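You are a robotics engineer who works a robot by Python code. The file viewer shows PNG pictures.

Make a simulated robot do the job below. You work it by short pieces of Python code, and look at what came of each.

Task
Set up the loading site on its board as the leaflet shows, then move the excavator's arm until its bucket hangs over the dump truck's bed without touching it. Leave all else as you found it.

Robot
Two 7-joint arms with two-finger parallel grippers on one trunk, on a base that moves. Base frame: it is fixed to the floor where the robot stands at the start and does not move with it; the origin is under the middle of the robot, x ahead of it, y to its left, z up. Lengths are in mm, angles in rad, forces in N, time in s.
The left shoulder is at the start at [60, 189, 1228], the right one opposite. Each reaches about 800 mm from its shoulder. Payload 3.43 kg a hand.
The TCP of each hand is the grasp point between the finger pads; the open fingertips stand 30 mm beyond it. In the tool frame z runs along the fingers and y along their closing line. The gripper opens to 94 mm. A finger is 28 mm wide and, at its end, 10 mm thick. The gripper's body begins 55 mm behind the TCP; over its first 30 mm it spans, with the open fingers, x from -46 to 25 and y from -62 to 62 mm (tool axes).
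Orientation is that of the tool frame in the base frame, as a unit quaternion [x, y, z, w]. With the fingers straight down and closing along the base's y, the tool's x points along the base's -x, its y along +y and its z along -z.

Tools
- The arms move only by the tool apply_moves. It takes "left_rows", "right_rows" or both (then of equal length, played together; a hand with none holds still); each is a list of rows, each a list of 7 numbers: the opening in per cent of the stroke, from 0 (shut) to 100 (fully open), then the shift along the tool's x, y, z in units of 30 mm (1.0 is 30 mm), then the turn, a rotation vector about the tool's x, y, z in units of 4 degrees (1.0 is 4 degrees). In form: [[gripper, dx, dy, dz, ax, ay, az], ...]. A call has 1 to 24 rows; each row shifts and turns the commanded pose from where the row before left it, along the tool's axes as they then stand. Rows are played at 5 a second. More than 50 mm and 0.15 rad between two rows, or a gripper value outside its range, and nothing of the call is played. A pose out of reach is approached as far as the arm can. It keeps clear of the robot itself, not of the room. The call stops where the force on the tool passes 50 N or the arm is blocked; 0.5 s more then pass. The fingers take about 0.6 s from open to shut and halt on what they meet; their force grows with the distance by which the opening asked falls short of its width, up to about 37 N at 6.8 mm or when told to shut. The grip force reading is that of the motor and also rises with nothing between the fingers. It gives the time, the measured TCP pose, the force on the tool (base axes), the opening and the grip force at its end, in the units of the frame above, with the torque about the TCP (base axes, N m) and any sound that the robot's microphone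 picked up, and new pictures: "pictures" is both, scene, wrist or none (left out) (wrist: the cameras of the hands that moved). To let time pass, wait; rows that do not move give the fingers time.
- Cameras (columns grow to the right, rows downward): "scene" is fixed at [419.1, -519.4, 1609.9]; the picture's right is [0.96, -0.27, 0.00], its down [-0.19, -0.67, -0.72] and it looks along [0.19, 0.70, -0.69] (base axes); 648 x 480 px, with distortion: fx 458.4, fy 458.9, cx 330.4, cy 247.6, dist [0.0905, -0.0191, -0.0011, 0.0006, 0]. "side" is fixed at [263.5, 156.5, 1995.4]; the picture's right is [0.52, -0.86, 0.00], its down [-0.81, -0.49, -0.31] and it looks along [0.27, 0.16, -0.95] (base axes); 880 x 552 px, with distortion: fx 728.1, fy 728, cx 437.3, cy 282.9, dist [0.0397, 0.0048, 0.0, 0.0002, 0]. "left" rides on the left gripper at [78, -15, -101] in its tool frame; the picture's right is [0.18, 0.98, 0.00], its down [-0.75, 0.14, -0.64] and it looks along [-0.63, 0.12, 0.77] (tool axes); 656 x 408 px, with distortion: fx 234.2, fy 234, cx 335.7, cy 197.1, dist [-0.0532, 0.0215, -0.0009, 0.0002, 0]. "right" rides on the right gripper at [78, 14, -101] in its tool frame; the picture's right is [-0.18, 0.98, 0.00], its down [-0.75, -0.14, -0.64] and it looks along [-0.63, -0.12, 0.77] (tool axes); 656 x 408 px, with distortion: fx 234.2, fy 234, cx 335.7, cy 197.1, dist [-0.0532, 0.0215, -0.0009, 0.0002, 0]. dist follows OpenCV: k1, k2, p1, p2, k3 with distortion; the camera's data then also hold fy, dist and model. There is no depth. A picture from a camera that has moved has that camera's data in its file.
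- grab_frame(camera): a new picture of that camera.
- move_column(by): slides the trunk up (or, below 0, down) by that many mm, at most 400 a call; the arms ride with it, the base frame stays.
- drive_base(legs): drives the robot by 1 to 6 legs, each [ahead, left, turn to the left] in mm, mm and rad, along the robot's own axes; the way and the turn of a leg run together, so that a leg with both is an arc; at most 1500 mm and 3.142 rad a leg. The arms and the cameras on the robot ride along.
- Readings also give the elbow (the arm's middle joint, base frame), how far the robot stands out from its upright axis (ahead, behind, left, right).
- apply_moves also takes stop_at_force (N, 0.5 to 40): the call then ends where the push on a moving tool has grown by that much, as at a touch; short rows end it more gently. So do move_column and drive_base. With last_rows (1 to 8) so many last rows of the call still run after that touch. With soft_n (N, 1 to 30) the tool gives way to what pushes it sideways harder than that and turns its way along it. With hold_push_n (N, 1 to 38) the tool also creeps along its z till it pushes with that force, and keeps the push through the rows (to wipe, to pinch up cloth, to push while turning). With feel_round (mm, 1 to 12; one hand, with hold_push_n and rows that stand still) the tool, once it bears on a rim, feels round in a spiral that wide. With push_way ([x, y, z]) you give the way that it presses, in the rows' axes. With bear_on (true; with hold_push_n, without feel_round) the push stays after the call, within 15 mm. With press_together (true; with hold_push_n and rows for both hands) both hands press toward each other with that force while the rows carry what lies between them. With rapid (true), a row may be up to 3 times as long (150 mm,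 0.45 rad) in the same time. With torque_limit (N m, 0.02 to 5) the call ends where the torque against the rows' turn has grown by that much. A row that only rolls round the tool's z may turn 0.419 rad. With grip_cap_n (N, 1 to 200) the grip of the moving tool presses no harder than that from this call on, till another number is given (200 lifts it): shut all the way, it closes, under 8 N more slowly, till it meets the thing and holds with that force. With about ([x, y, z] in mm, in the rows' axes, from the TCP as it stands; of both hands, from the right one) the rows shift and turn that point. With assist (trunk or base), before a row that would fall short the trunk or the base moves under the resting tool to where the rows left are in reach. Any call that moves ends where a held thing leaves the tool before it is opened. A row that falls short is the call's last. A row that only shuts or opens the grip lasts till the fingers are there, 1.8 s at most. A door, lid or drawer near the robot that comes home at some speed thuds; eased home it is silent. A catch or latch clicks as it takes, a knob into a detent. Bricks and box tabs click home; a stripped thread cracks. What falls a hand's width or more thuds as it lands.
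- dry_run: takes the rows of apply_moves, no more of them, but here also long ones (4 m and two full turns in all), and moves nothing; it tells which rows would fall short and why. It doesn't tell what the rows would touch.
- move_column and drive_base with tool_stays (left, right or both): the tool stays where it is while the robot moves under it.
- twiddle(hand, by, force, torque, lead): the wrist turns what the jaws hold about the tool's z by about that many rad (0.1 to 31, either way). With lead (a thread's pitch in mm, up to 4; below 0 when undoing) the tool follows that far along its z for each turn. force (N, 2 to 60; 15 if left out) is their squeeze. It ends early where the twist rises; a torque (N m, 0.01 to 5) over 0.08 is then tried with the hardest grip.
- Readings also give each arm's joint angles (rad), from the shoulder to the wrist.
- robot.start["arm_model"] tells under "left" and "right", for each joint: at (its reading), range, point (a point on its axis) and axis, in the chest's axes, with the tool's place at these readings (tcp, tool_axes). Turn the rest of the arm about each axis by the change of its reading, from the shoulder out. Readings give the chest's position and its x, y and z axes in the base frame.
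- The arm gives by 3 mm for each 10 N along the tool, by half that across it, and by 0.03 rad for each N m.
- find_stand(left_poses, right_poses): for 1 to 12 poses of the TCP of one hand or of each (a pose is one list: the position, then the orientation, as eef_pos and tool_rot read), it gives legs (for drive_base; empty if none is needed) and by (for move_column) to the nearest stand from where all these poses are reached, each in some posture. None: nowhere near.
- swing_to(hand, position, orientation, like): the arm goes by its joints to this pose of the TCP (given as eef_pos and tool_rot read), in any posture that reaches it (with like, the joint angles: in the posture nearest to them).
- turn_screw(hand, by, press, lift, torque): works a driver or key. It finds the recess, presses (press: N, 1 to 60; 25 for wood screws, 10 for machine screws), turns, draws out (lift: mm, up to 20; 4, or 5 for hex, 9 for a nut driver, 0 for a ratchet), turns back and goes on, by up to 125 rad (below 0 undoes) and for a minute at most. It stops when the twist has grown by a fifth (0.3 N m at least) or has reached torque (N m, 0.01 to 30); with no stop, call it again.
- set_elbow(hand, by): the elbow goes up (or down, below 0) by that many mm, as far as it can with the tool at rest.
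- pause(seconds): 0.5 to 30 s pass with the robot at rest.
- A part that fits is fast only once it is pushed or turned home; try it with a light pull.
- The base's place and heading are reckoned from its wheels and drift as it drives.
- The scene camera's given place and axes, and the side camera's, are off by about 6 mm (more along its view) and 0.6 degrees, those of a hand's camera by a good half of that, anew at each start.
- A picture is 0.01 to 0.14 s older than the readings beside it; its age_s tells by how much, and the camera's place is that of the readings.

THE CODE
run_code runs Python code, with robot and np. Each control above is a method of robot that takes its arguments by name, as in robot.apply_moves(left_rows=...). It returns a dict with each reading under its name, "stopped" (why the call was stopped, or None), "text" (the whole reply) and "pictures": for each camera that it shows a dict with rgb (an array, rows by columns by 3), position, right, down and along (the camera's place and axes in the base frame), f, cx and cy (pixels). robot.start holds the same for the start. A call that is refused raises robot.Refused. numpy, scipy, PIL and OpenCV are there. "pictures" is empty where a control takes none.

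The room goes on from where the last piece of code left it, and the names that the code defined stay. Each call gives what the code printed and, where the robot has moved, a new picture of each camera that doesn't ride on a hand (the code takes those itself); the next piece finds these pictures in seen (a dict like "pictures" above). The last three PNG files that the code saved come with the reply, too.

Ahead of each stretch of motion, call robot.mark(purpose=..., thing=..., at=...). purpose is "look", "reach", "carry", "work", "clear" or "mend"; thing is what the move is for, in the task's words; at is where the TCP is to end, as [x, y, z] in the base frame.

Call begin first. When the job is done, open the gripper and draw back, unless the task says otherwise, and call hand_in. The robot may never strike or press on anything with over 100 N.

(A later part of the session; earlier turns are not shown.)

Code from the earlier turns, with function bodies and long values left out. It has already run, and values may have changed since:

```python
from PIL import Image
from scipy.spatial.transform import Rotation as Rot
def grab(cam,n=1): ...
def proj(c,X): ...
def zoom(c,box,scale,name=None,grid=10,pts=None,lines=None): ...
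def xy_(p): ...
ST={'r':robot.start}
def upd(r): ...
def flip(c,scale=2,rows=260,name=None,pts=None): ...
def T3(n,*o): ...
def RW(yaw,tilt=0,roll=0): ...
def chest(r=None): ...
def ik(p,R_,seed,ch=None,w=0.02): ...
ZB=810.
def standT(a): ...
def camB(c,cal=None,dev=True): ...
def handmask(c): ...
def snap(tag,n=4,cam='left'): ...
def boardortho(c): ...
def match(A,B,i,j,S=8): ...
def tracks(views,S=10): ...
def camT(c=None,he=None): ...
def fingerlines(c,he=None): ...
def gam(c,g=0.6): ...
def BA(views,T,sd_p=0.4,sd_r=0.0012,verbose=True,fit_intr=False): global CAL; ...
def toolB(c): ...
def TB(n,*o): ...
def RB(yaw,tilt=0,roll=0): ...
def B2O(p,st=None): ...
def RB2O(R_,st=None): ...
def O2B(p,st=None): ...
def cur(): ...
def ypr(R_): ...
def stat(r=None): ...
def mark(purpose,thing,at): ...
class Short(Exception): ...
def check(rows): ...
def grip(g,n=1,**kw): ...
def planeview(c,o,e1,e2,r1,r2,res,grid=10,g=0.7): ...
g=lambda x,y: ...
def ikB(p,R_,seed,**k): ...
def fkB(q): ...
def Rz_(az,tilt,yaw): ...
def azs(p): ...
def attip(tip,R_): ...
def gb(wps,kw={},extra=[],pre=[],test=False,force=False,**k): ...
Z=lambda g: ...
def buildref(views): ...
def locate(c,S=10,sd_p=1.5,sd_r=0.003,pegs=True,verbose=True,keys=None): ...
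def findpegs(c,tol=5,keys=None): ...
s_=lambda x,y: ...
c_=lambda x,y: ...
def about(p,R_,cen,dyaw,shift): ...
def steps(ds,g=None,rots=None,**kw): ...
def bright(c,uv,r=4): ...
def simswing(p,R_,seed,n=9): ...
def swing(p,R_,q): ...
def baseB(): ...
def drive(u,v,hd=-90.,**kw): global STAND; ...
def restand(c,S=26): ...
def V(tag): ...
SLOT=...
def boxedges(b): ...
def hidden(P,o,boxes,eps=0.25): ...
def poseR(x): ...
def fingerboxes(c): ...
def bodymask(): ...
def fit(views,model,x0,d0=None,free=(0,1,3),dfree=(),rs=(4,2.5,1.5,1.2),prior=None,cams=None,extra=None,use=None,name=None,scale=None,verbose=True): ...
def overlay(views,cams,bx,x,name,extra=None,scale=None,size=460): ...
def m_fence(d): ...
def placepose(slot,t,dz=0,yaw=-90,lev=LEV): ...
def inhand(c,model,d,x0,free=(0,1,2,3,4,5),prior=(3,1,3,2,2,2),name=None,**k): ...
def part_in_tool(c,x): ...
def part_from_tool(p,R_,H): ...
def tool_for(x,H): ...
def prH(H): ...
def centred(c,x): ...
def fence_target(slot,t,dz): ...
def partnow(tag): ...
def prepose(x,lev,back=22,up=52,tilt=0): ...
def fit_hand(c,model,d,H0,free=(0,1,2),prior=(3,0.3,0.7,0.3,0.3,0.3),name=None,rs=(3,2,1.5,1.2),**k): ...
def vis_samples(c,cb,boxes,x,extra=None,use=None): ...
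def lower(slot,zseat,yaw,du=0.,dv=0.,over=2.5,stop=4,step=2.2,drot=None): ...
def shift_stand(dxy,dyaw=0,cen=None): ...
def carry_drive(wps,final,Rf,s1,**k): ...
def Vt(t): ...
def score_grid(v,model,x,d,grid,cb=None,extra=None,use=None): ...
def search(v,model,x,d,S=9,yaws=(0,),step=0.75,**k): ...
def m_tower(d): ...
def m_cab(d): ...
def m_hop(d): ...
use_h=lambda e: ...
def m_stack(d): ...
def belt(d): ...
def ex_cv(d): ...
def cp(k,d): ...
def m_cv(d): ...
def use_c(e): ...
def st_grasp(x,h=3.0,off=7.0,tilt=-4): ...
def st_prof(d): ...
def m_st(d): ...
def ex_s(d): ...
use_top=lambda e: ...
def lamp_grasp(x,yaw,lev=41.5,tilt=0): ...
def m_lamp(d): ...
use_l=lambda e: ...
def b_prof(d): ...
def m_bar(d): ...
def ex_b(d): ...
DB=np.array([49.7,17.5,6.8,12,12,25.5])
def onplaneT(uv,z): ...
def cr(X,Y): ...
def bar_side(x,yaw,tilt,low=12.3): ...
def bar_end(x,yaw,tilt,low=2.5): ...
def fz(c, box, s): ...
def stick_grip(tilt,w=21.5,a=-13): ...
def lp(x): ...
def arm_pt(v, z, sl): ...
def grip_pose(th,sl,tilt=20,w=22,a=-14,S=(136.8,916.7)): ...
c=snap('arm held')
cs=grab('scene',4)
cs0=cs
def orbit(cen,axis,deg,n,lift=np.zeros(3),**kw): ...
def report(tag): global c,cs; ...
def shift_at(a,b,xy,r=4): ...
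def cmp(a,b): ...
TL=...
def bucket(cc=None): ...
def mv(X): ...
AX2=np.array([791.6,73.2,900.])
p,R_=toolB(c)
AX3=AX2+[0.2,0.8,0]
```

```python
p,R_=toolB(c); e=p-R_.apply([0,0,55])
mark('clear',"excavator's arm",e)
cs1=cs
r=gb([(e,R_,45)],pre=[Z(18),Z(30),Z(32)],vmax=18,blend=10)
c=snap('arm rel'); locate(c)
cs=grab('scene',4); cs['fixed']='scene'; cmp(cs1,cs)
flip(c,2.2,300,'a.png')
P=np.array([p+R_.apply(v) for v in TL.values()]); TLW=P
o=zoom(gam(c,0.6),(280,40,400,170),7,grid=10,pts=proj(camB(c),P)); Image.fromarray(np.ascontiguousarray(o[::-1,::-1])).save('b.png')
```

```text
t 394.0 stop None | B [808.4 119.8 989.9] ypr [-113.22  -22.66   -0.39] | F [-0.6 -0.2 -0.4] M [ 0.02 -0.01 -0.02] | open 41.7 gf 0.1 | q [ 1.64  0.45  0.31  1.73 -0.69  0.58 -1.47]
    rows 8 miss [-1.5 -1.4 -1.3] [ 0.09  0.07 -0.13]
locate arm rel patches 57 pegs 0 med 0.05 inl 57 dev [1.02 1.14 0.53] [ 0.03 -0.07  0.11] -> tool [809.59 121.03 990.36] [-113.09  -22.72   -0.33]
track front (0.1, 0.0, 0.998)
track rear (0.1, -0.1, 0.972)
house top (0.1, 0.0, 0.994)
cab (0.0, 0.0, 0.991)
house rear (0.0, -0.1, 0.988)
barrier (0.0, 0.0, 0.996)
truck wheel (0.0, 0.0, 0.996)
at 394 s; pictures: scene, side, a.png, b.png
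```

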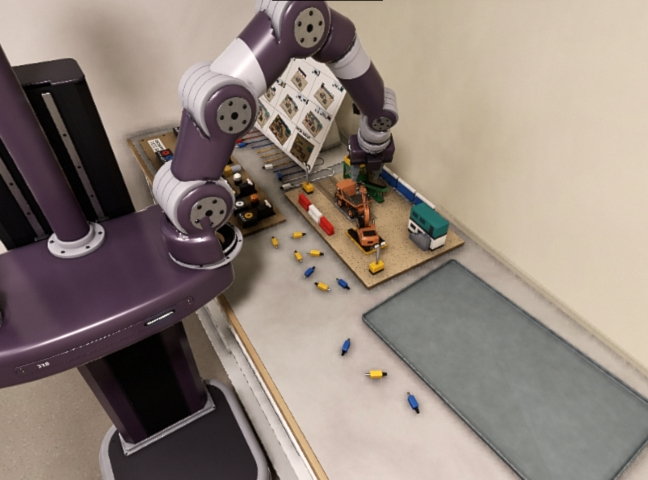

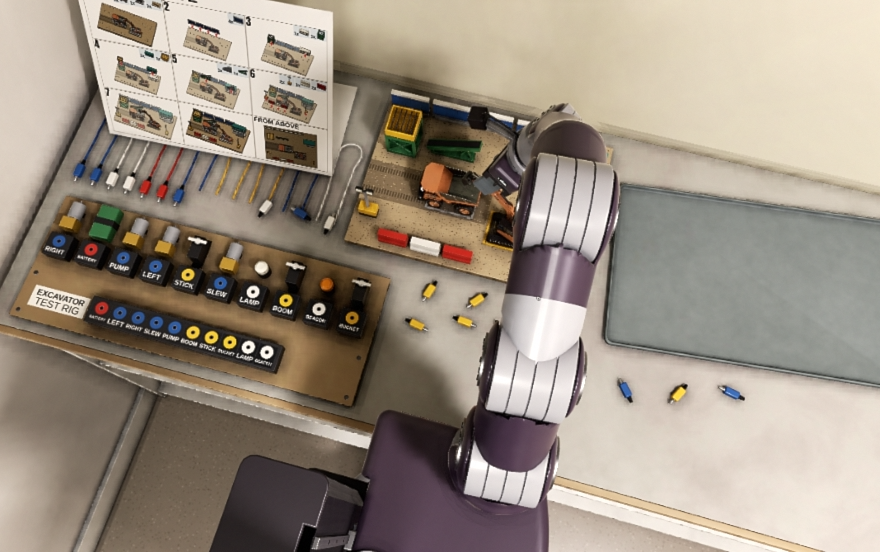

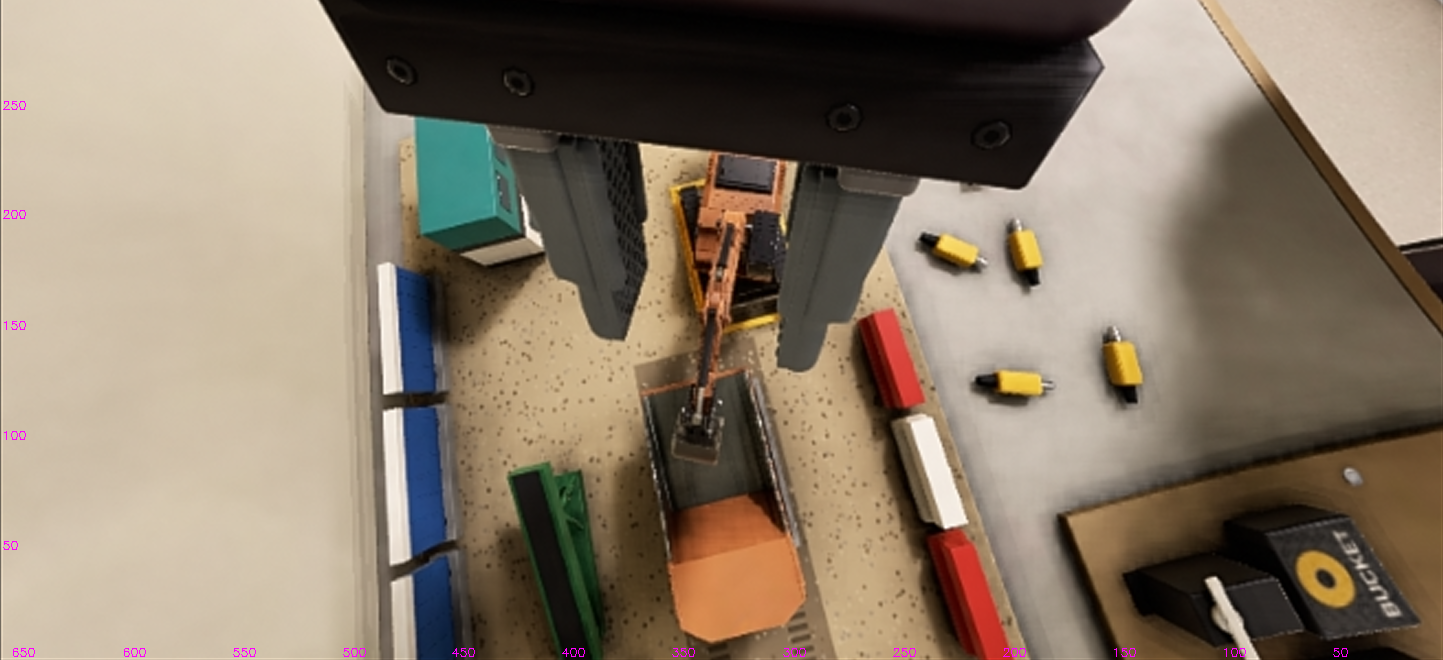

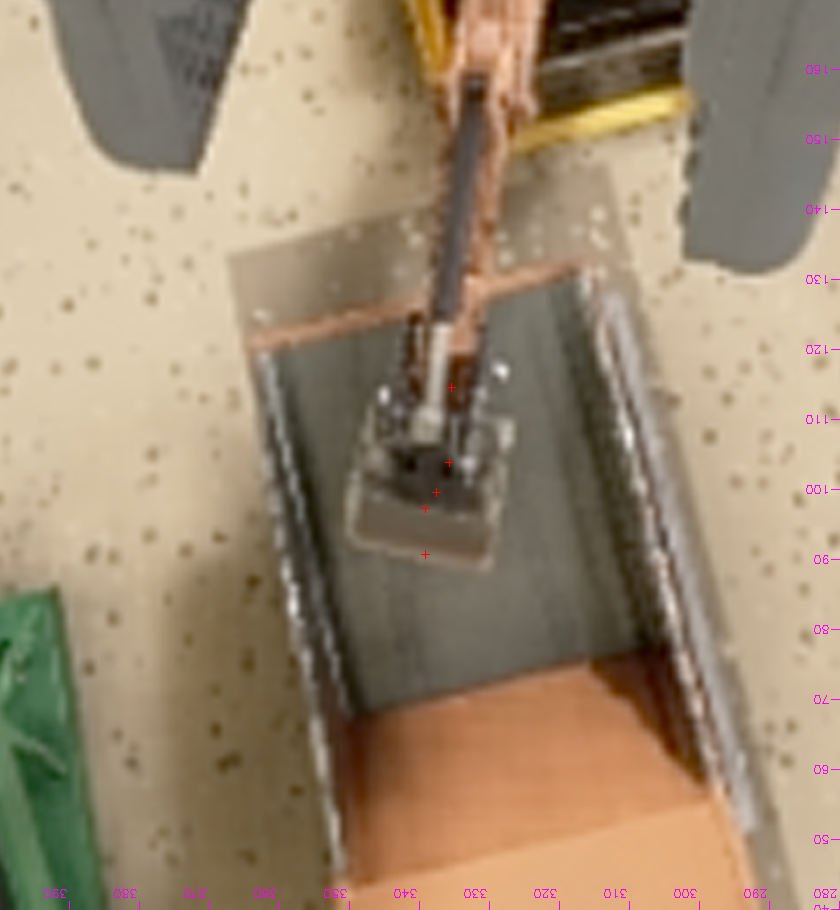

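```python
p,R_=cur(); e=np.array([655,-40,975.])
wps=[((770,85,1010),RB(-88,-14),70),((700,10,1000),RB(-42,0),90),(e,RB(-3,8),100)]
rows,path=gb(wps,test=True,vmax=28,wmax=0.13,blend=14)
q=np.array(ST['r']['left_joint angles'])
for pp,RR in path:
    q,er=ikB(pp,RR,q,w=0.05); print(pp.round(0),ypr(RR).round(0),q.round(2),round(er,1))
```

```text
17 rows: every row is in reach
[804. 116. 993.] [-110.  -22.   -0.] [ 1.63  0.44  0.31  1.74 -0.65  0.59 -1.44] 0.0
[794. 106. 998.] [-103.  -19.    0.] [ 1.62  0.43  0.3   1.75 -0.56  0.64 -1.4 ] 0.0
[ 783.   97. 1004.] [-96. -17.   0.] [ 1.61  0.41  0.29  1.76 -0.47  0.68 -1.35] 0.0
[ 772.   87. 1009.] [-89. -14.   0.] [ 1.61  0.39  0.28  1.77 -0.39  0.72 -1.3 ] 0.0
[ 762.   76. 1009.] [-82. -12.   1.] [ 1.6   0.36  0.29  1.8  -0.33  0.72 -1.21] 0.0
[ 751.   65. 1007.] [-75. -10.   1.] [ 1.59  0.34  0.3   1.83 -0.28  0.71 -1.12] 0.0
[ 741.   54. 1006.] [-69.  -8.   1.] [ 1.58  0.31  0.32  1.87 -0.23  0.69 -1.03] 0.0
[ 730.   42. 1004.] [-62.  -6.   1.] [ 1.57  0.28  0.33  1.91 -0.17  0.66 -0.94] 0.0
[ 720.   32. 1003.] [-55.  -4.   1.] [ 1.56  0.25  0.34  1.95 -0.12  0.63 -0.85] 0.0
[ 710.   20. 1001.] [-48.  -2.   1.] [ 1.54  0.21  0.36  1.99 -0.06  0.59 -0.77] 0.0
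[700.  10. 999.] [-41.   0.   0.] [ 1.53  0.18  0.37  2.03 -0.01  0.55 -0.68] 0.0
[691.   0. 995.] [-34.   2.   0.] [ 1.5   0.15  0.4   2.08  0.01  0.49 -0.55] 0.0
[683.  -9. 991.] [-28.   3.   1.] [ 1.47  0.13  0.42  2.12  0.02  0.43 -0.4 ] 0.0
[675. -18. 986.] [-21.   4.   1.] [ 1.44  0.1   0.44  2.16  0.01  0.36 -0.24] 0.0
[667. -27. 982.] [-13.   6.   1.] [ 1.4   0.08  0.46  2.19 -0.01  0.3  -0.05] 0.0
[659. -36. 977.] [-6.  7.  0.] [ 1.35  0.05  0.5   2.21 -0.08  0.25  0.18] 0.0
[655. -40. 975.] [-3.  8. -0.] [ 1.32  0.04  0.52  2.22 -0.13  0.23  0.32] 0.0
at 394 s; pictures: scene, side
```

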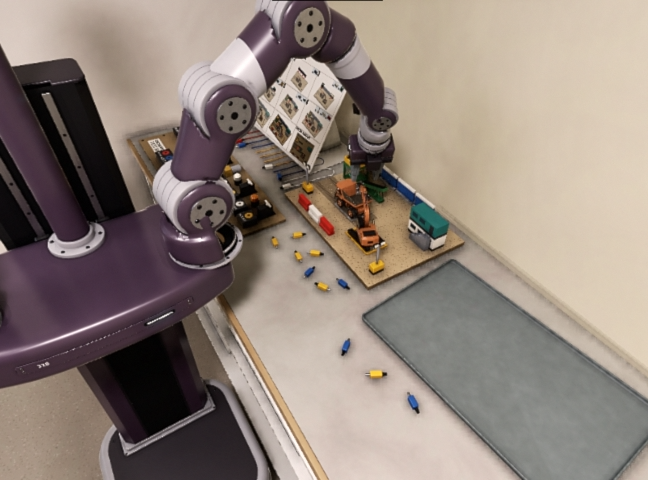

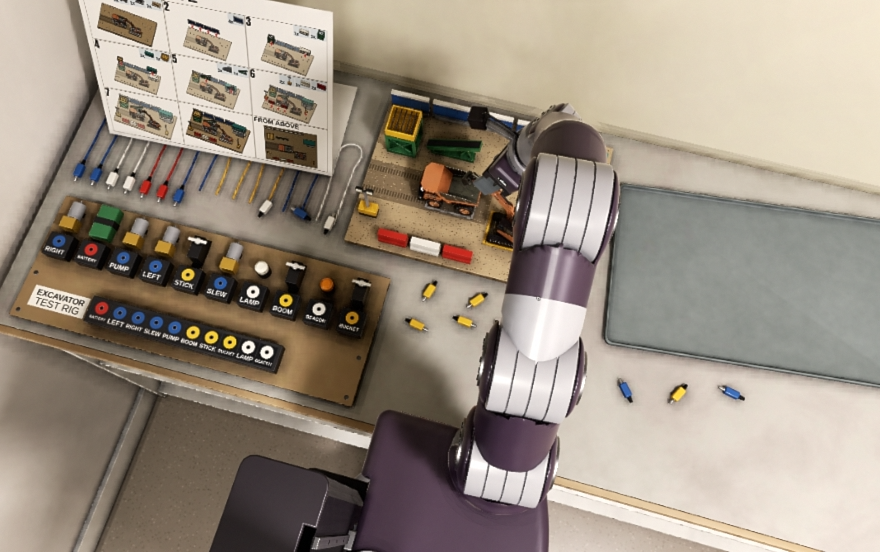

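```python
def pj(p,R_,X):
    cb=dict(camB(c)); p0,R0=toolB(c); Q=R_*R0.inv(); cb['position']=p+Q.apply(cb['position']-p0)
    for k in ('right','down','along'): cb[k]=Q.apply(cb[k])
    return proj(cb,np.asarray(X,float))
for e,hd,t in [((655,-40,975),-3,8),((655,-40,975),-10,14),((655,-40,965),-12,18),((655,-60,965),-8,18),((650,-60,960),-14,20)]:
    q,er=ikB(np.array(e,float),RB(hd,t),[1.3,0.1,0.45,2.2,0,0.2,0.1],w=0.05)
    print(e,hd,t,pj(np.array(e,float),RB(hd,t),[[830,169,883],[831,171,915],[792,74,830],[726,275,820]]).round(0).tolist(),q.round(2),round(er,1))
```

```text
(655, -40, 975) -3 8 [[461.0, 240.0], [470.0, 260.0], [402.0, 189.0], [557.0, 167.0]] [ 1.32  0.05  0.49  2.24 -0.13  0.22  0.32] 0.0
(655, -40, 975) -10 14 [[485.0, 219.0], [494.0, 240.0], [420.0, 170.0], [601.0, 132.0]] [ 1.33 -0.06  0.62  2.24 -0.19  0.09  0.25] 0.0
(655, -40, 965) -12 18 [[496.0, 214.0], [505.0, 237.0], [428.0, 164.0], [630.0, 122.0]] [ 1.34  0.04  0.53  2.36  0.08 -0.1  -0.06] 0.0
(655, -60, 965) -8 18 [[495.0, 220.0], [503.0, 242.0], [433.0, 169.0], [621.0, 138.0]] [ 1.23  0.2   0.31  2.46  0.42 -0.16 -0.22] 0.0
(650, -60, 960) -14 20 [[519.0, 214.0], [528.0, 237.0], [449.0, 164.0], [675.0, 115.0]] [ 1.25  0.05  0.55  2.37  0.15 -0.18 -0.08] 0.0
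at 394 s; pictures: none, as the robot has not moved
```

```python
e=np.array([650,-40,972.]); print(pj(e,RB(-20,9),[[830,169,883],[831,171,915]]).round(0))
wps=[((770,85,1010),RB(-90,-14),70),((700,10,998),RB(-52,0),90),(e,RB(-20,9),100)]
mark('clear',"excavator's arm",e)
r=gb(wps,vmax=28,wmax=0.13,blend=14,kw=dict(grip_cap_n=200))
c=snap('final'); locate(c)
flip(c,2.2,330,'a.png')
uv=proj(camB(c),TLW); x0,y0=uv[0].round().astype(int)
o=zoom(gam(c,0.7),(x0-80,y0-60,x0+60,y0+55),8,grid=0,pts=uv); Image.fromarray(np.ascontiguousarray(o[::-1,::-1])).save('b.png')
```

```text
[[520. 216.]
 [534. 238.]]
t 398.1 stop None | B [651.  -38.4 973. ] ypr [-20.35   9.3    0.21] | F [-0.   0.7  0.2] M [-0.01  0.01  0.01] | open 93.2 gf 0.1 | q [ 1.37  0.05  0.49  2.27  0.14  0.18 -0.29]
    rows 15 miss [1.  1.6 1. ] [ 0.09 -0.35 -0.31]
locate final patches 62 pegs 0 med 0.05 inl 62 dev [ 1.51 -0.49 -0.72] [-0.09 -0.05  0.07] -> tool [652.66 -38.88 972.38] [-20.26   9.38   0.14]
at 398 s; pictures: scene, side, a.png, b.png
```

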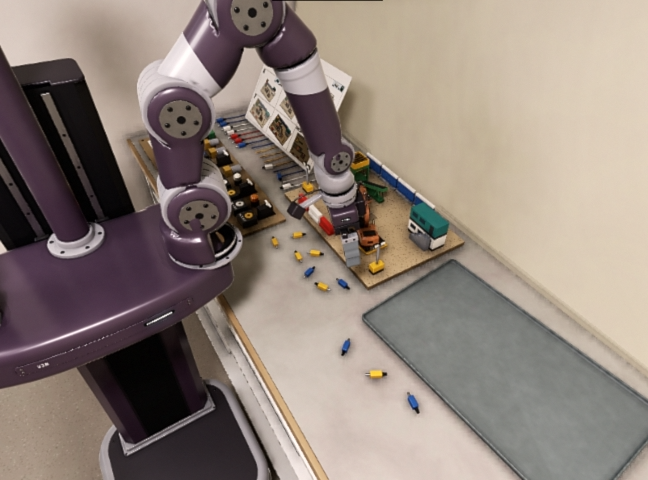

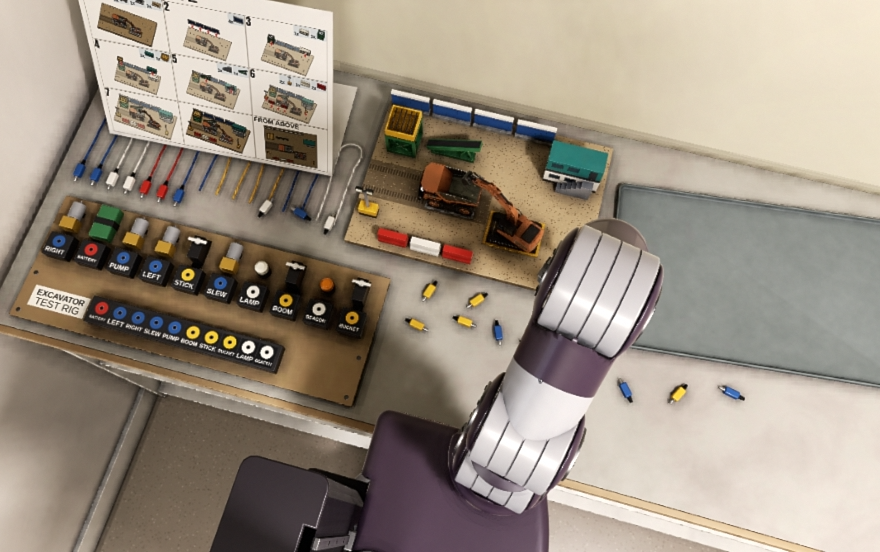

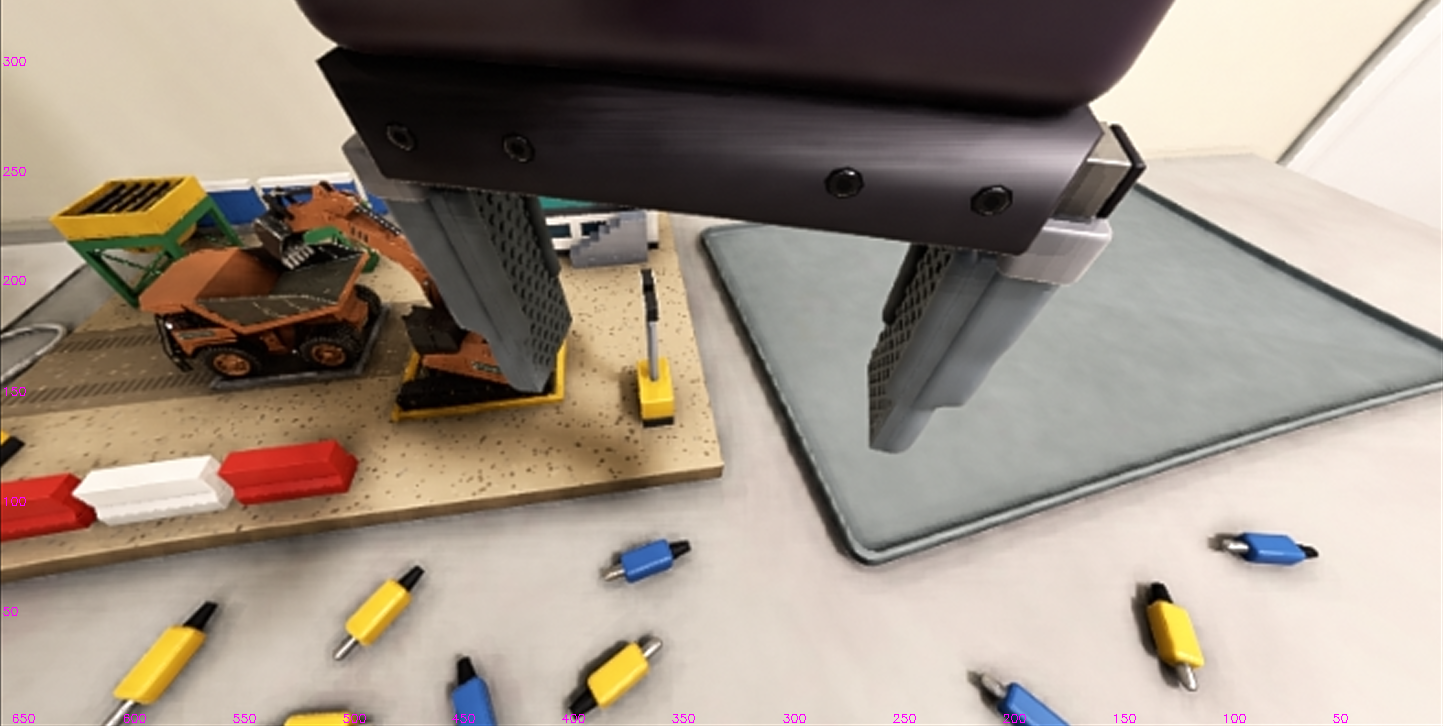

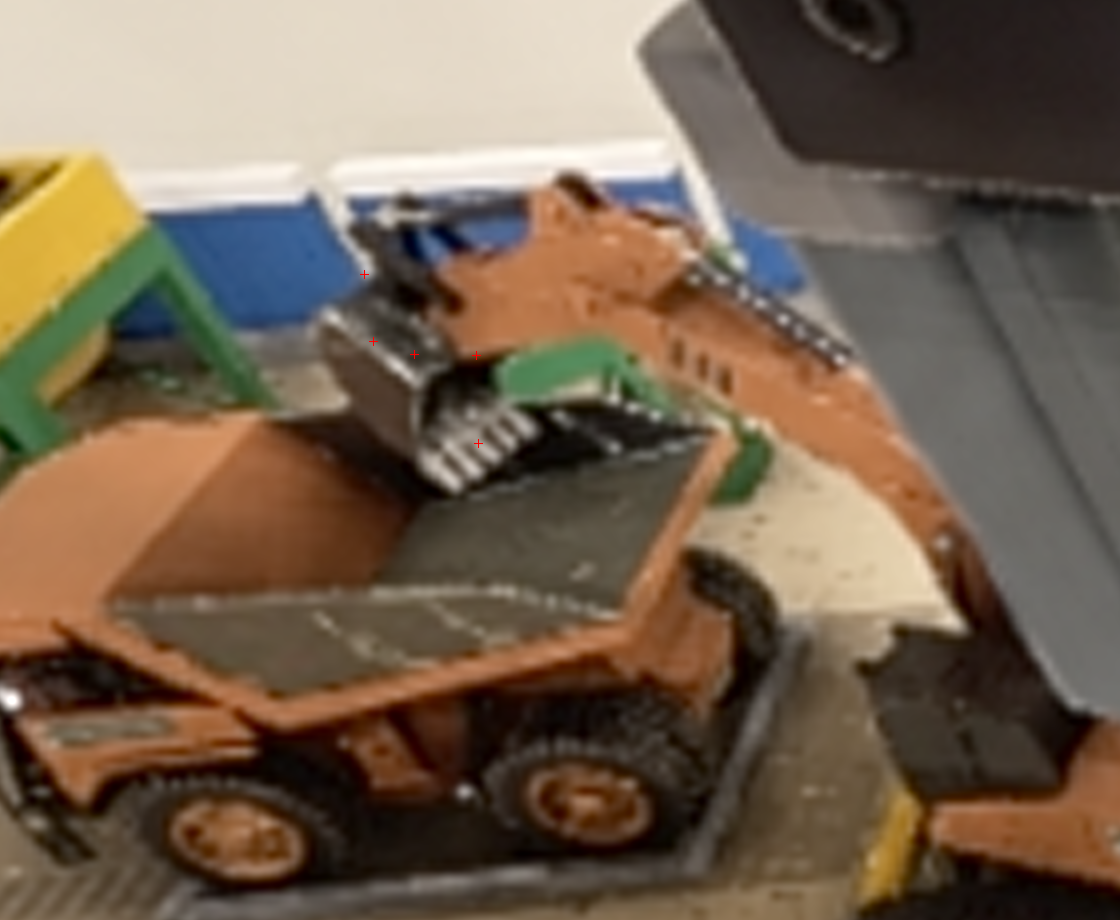

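```python
r=upd(robot.pause(seconds=15))
c2=snap('final2')
for n,X in [('teeth',TLW[0]),('back',TLW[3])]:
    xy=proj(camB(c),X).round().astype(int); print(n,shift_at(c,c2,tuple(xy),5))
for s in ('b2','b3'):
    x,d=fit([Vt('arm 42'),Vt('slew 25'),Vt('arm rel'),c],m_bar,np.r_[SLOT[s],ZB,-90,0,0],DB,free=(0,1,2,3),prior=(3,3,3,3,1,1),use=use_c,extra=ex_b)
sd=grab('side',6); sd['fixed']='side'
st=robot.start['pictures']['side']['rgb']
Image.fromarray(np.vstack([st,sd['rgb']])).save('a.png')
zoom(gam(sd,0.75),(335,75,625,305),4.5,name='b.png',grid=0)
cb=camB(c2); a=np.array([np.sin(np.radians(23)),np.cos(np.radians(23)),0]); o=np.array([830.8,170.7,0])
Image.fromarray(planeview(cb,o,a,(0,0,1),(-70,50),(845,945),0.15,grid=10)).save('c.png')
```

```text
teeth (-0.1, 0.1, 0.958)
back (0.0, 0.1, 0.976)
fit [725.62 216.36 810.33 -89.86   0.     0.  ] dims [49.7 17.5  6.8 12.  12.  25.5] n [169, 172, 135, 177] med 0.16 sd [0.02 0.06 0.06 0.09]
fit [726.   159.09 810.18 -89.97   0.     0.  ] dims [49.7 17.5  6.8 12.  12.  25.5] n [149, 145, 106, 159] med 0.21 sd [0.03 0.06 0.07 0.14]
at 413 s; pictures: scene, side, a.png, b.png, c.png
```

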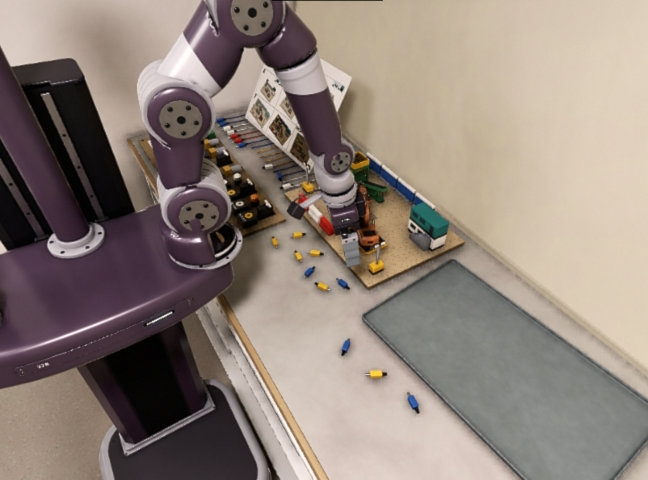

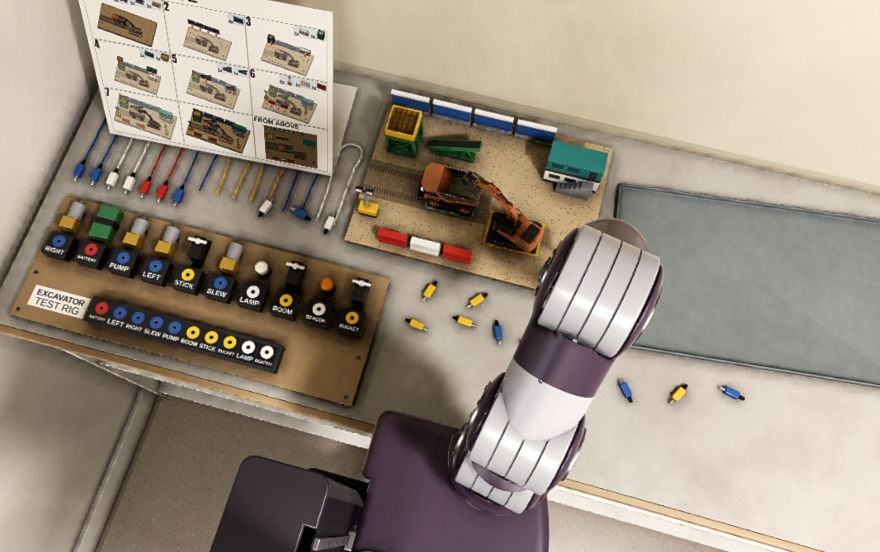

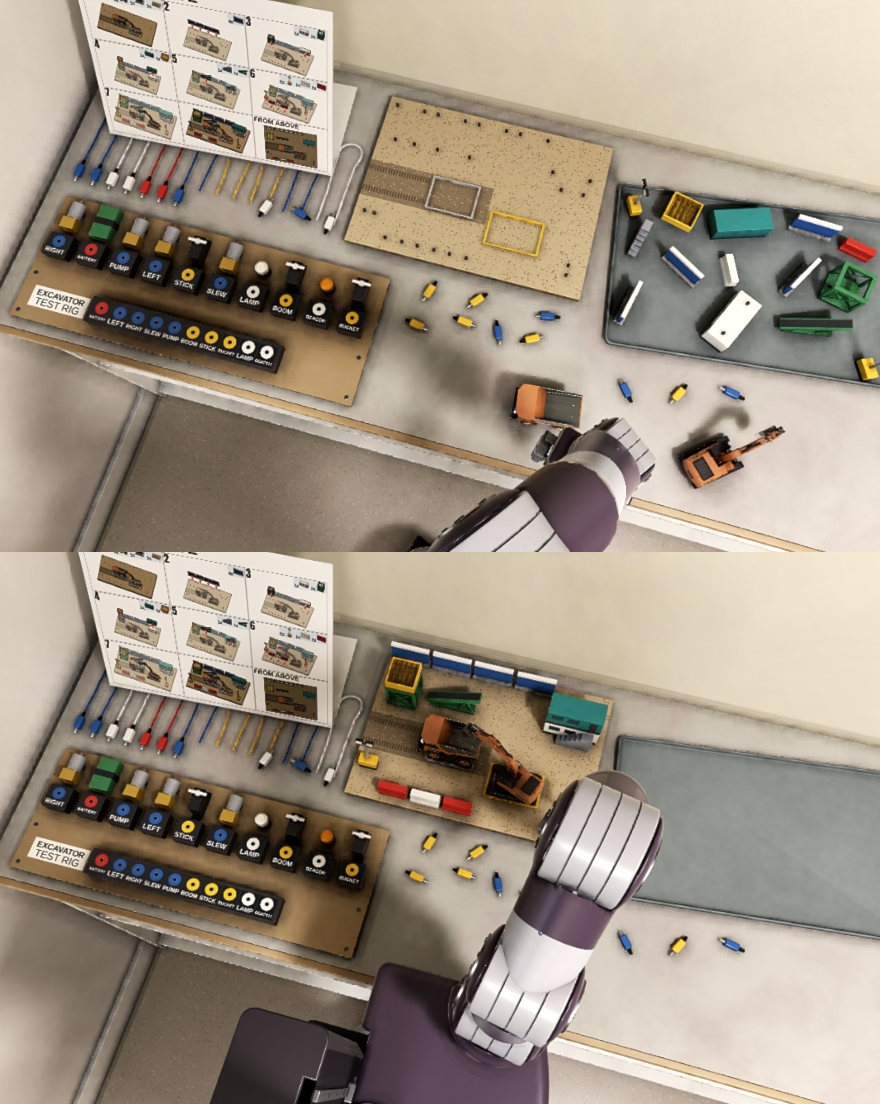

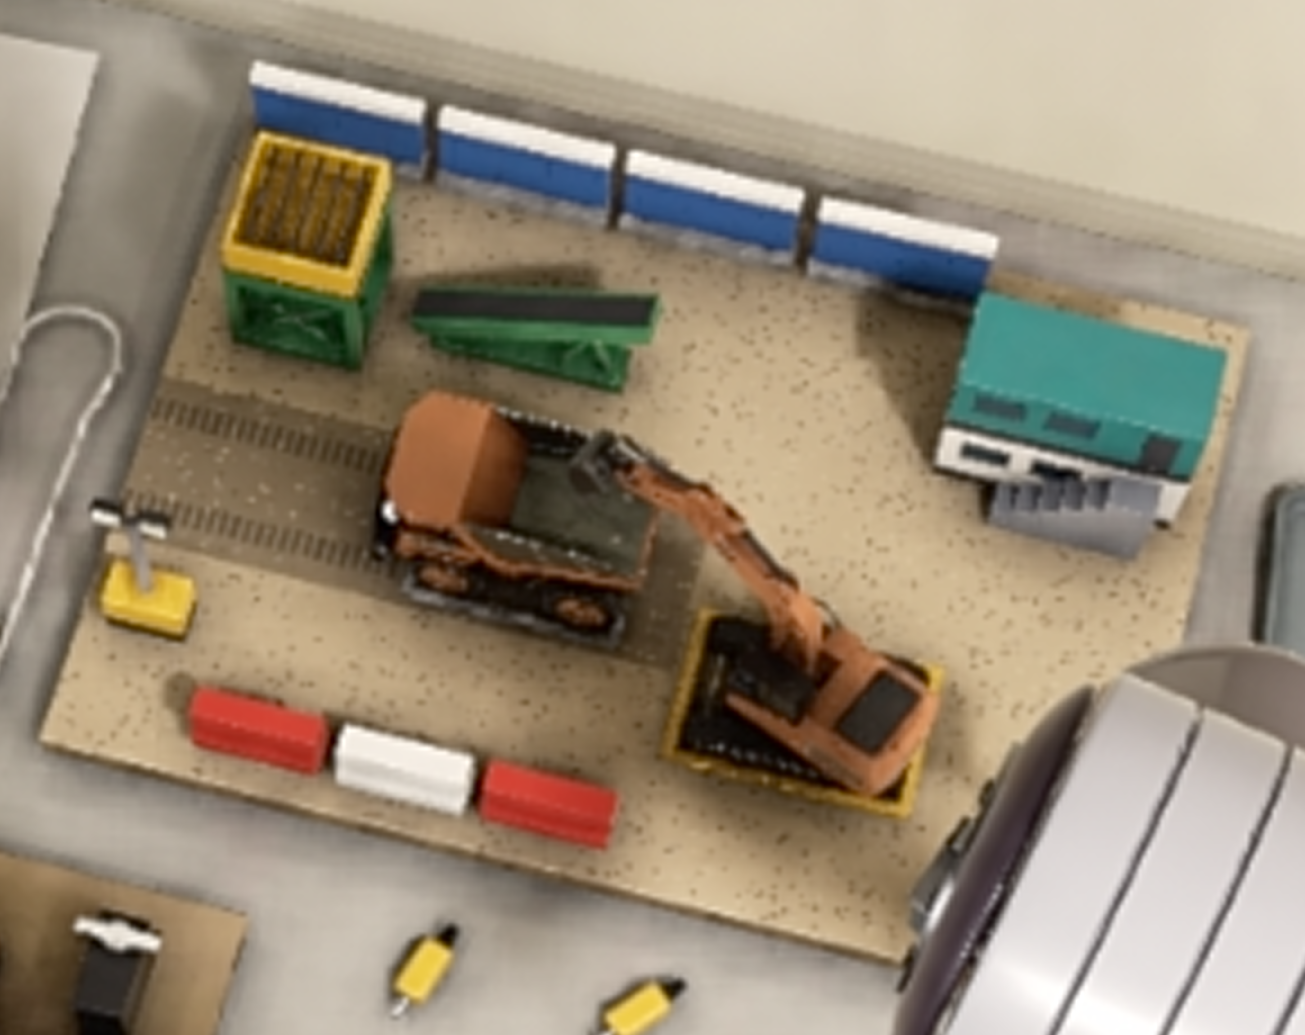

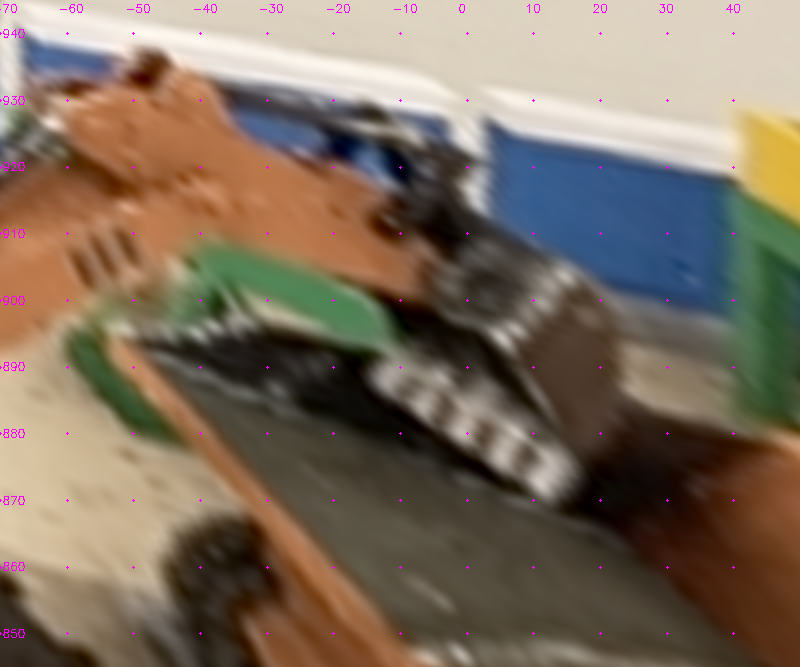

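Request:
hand_in()

```text
Handed in.
```

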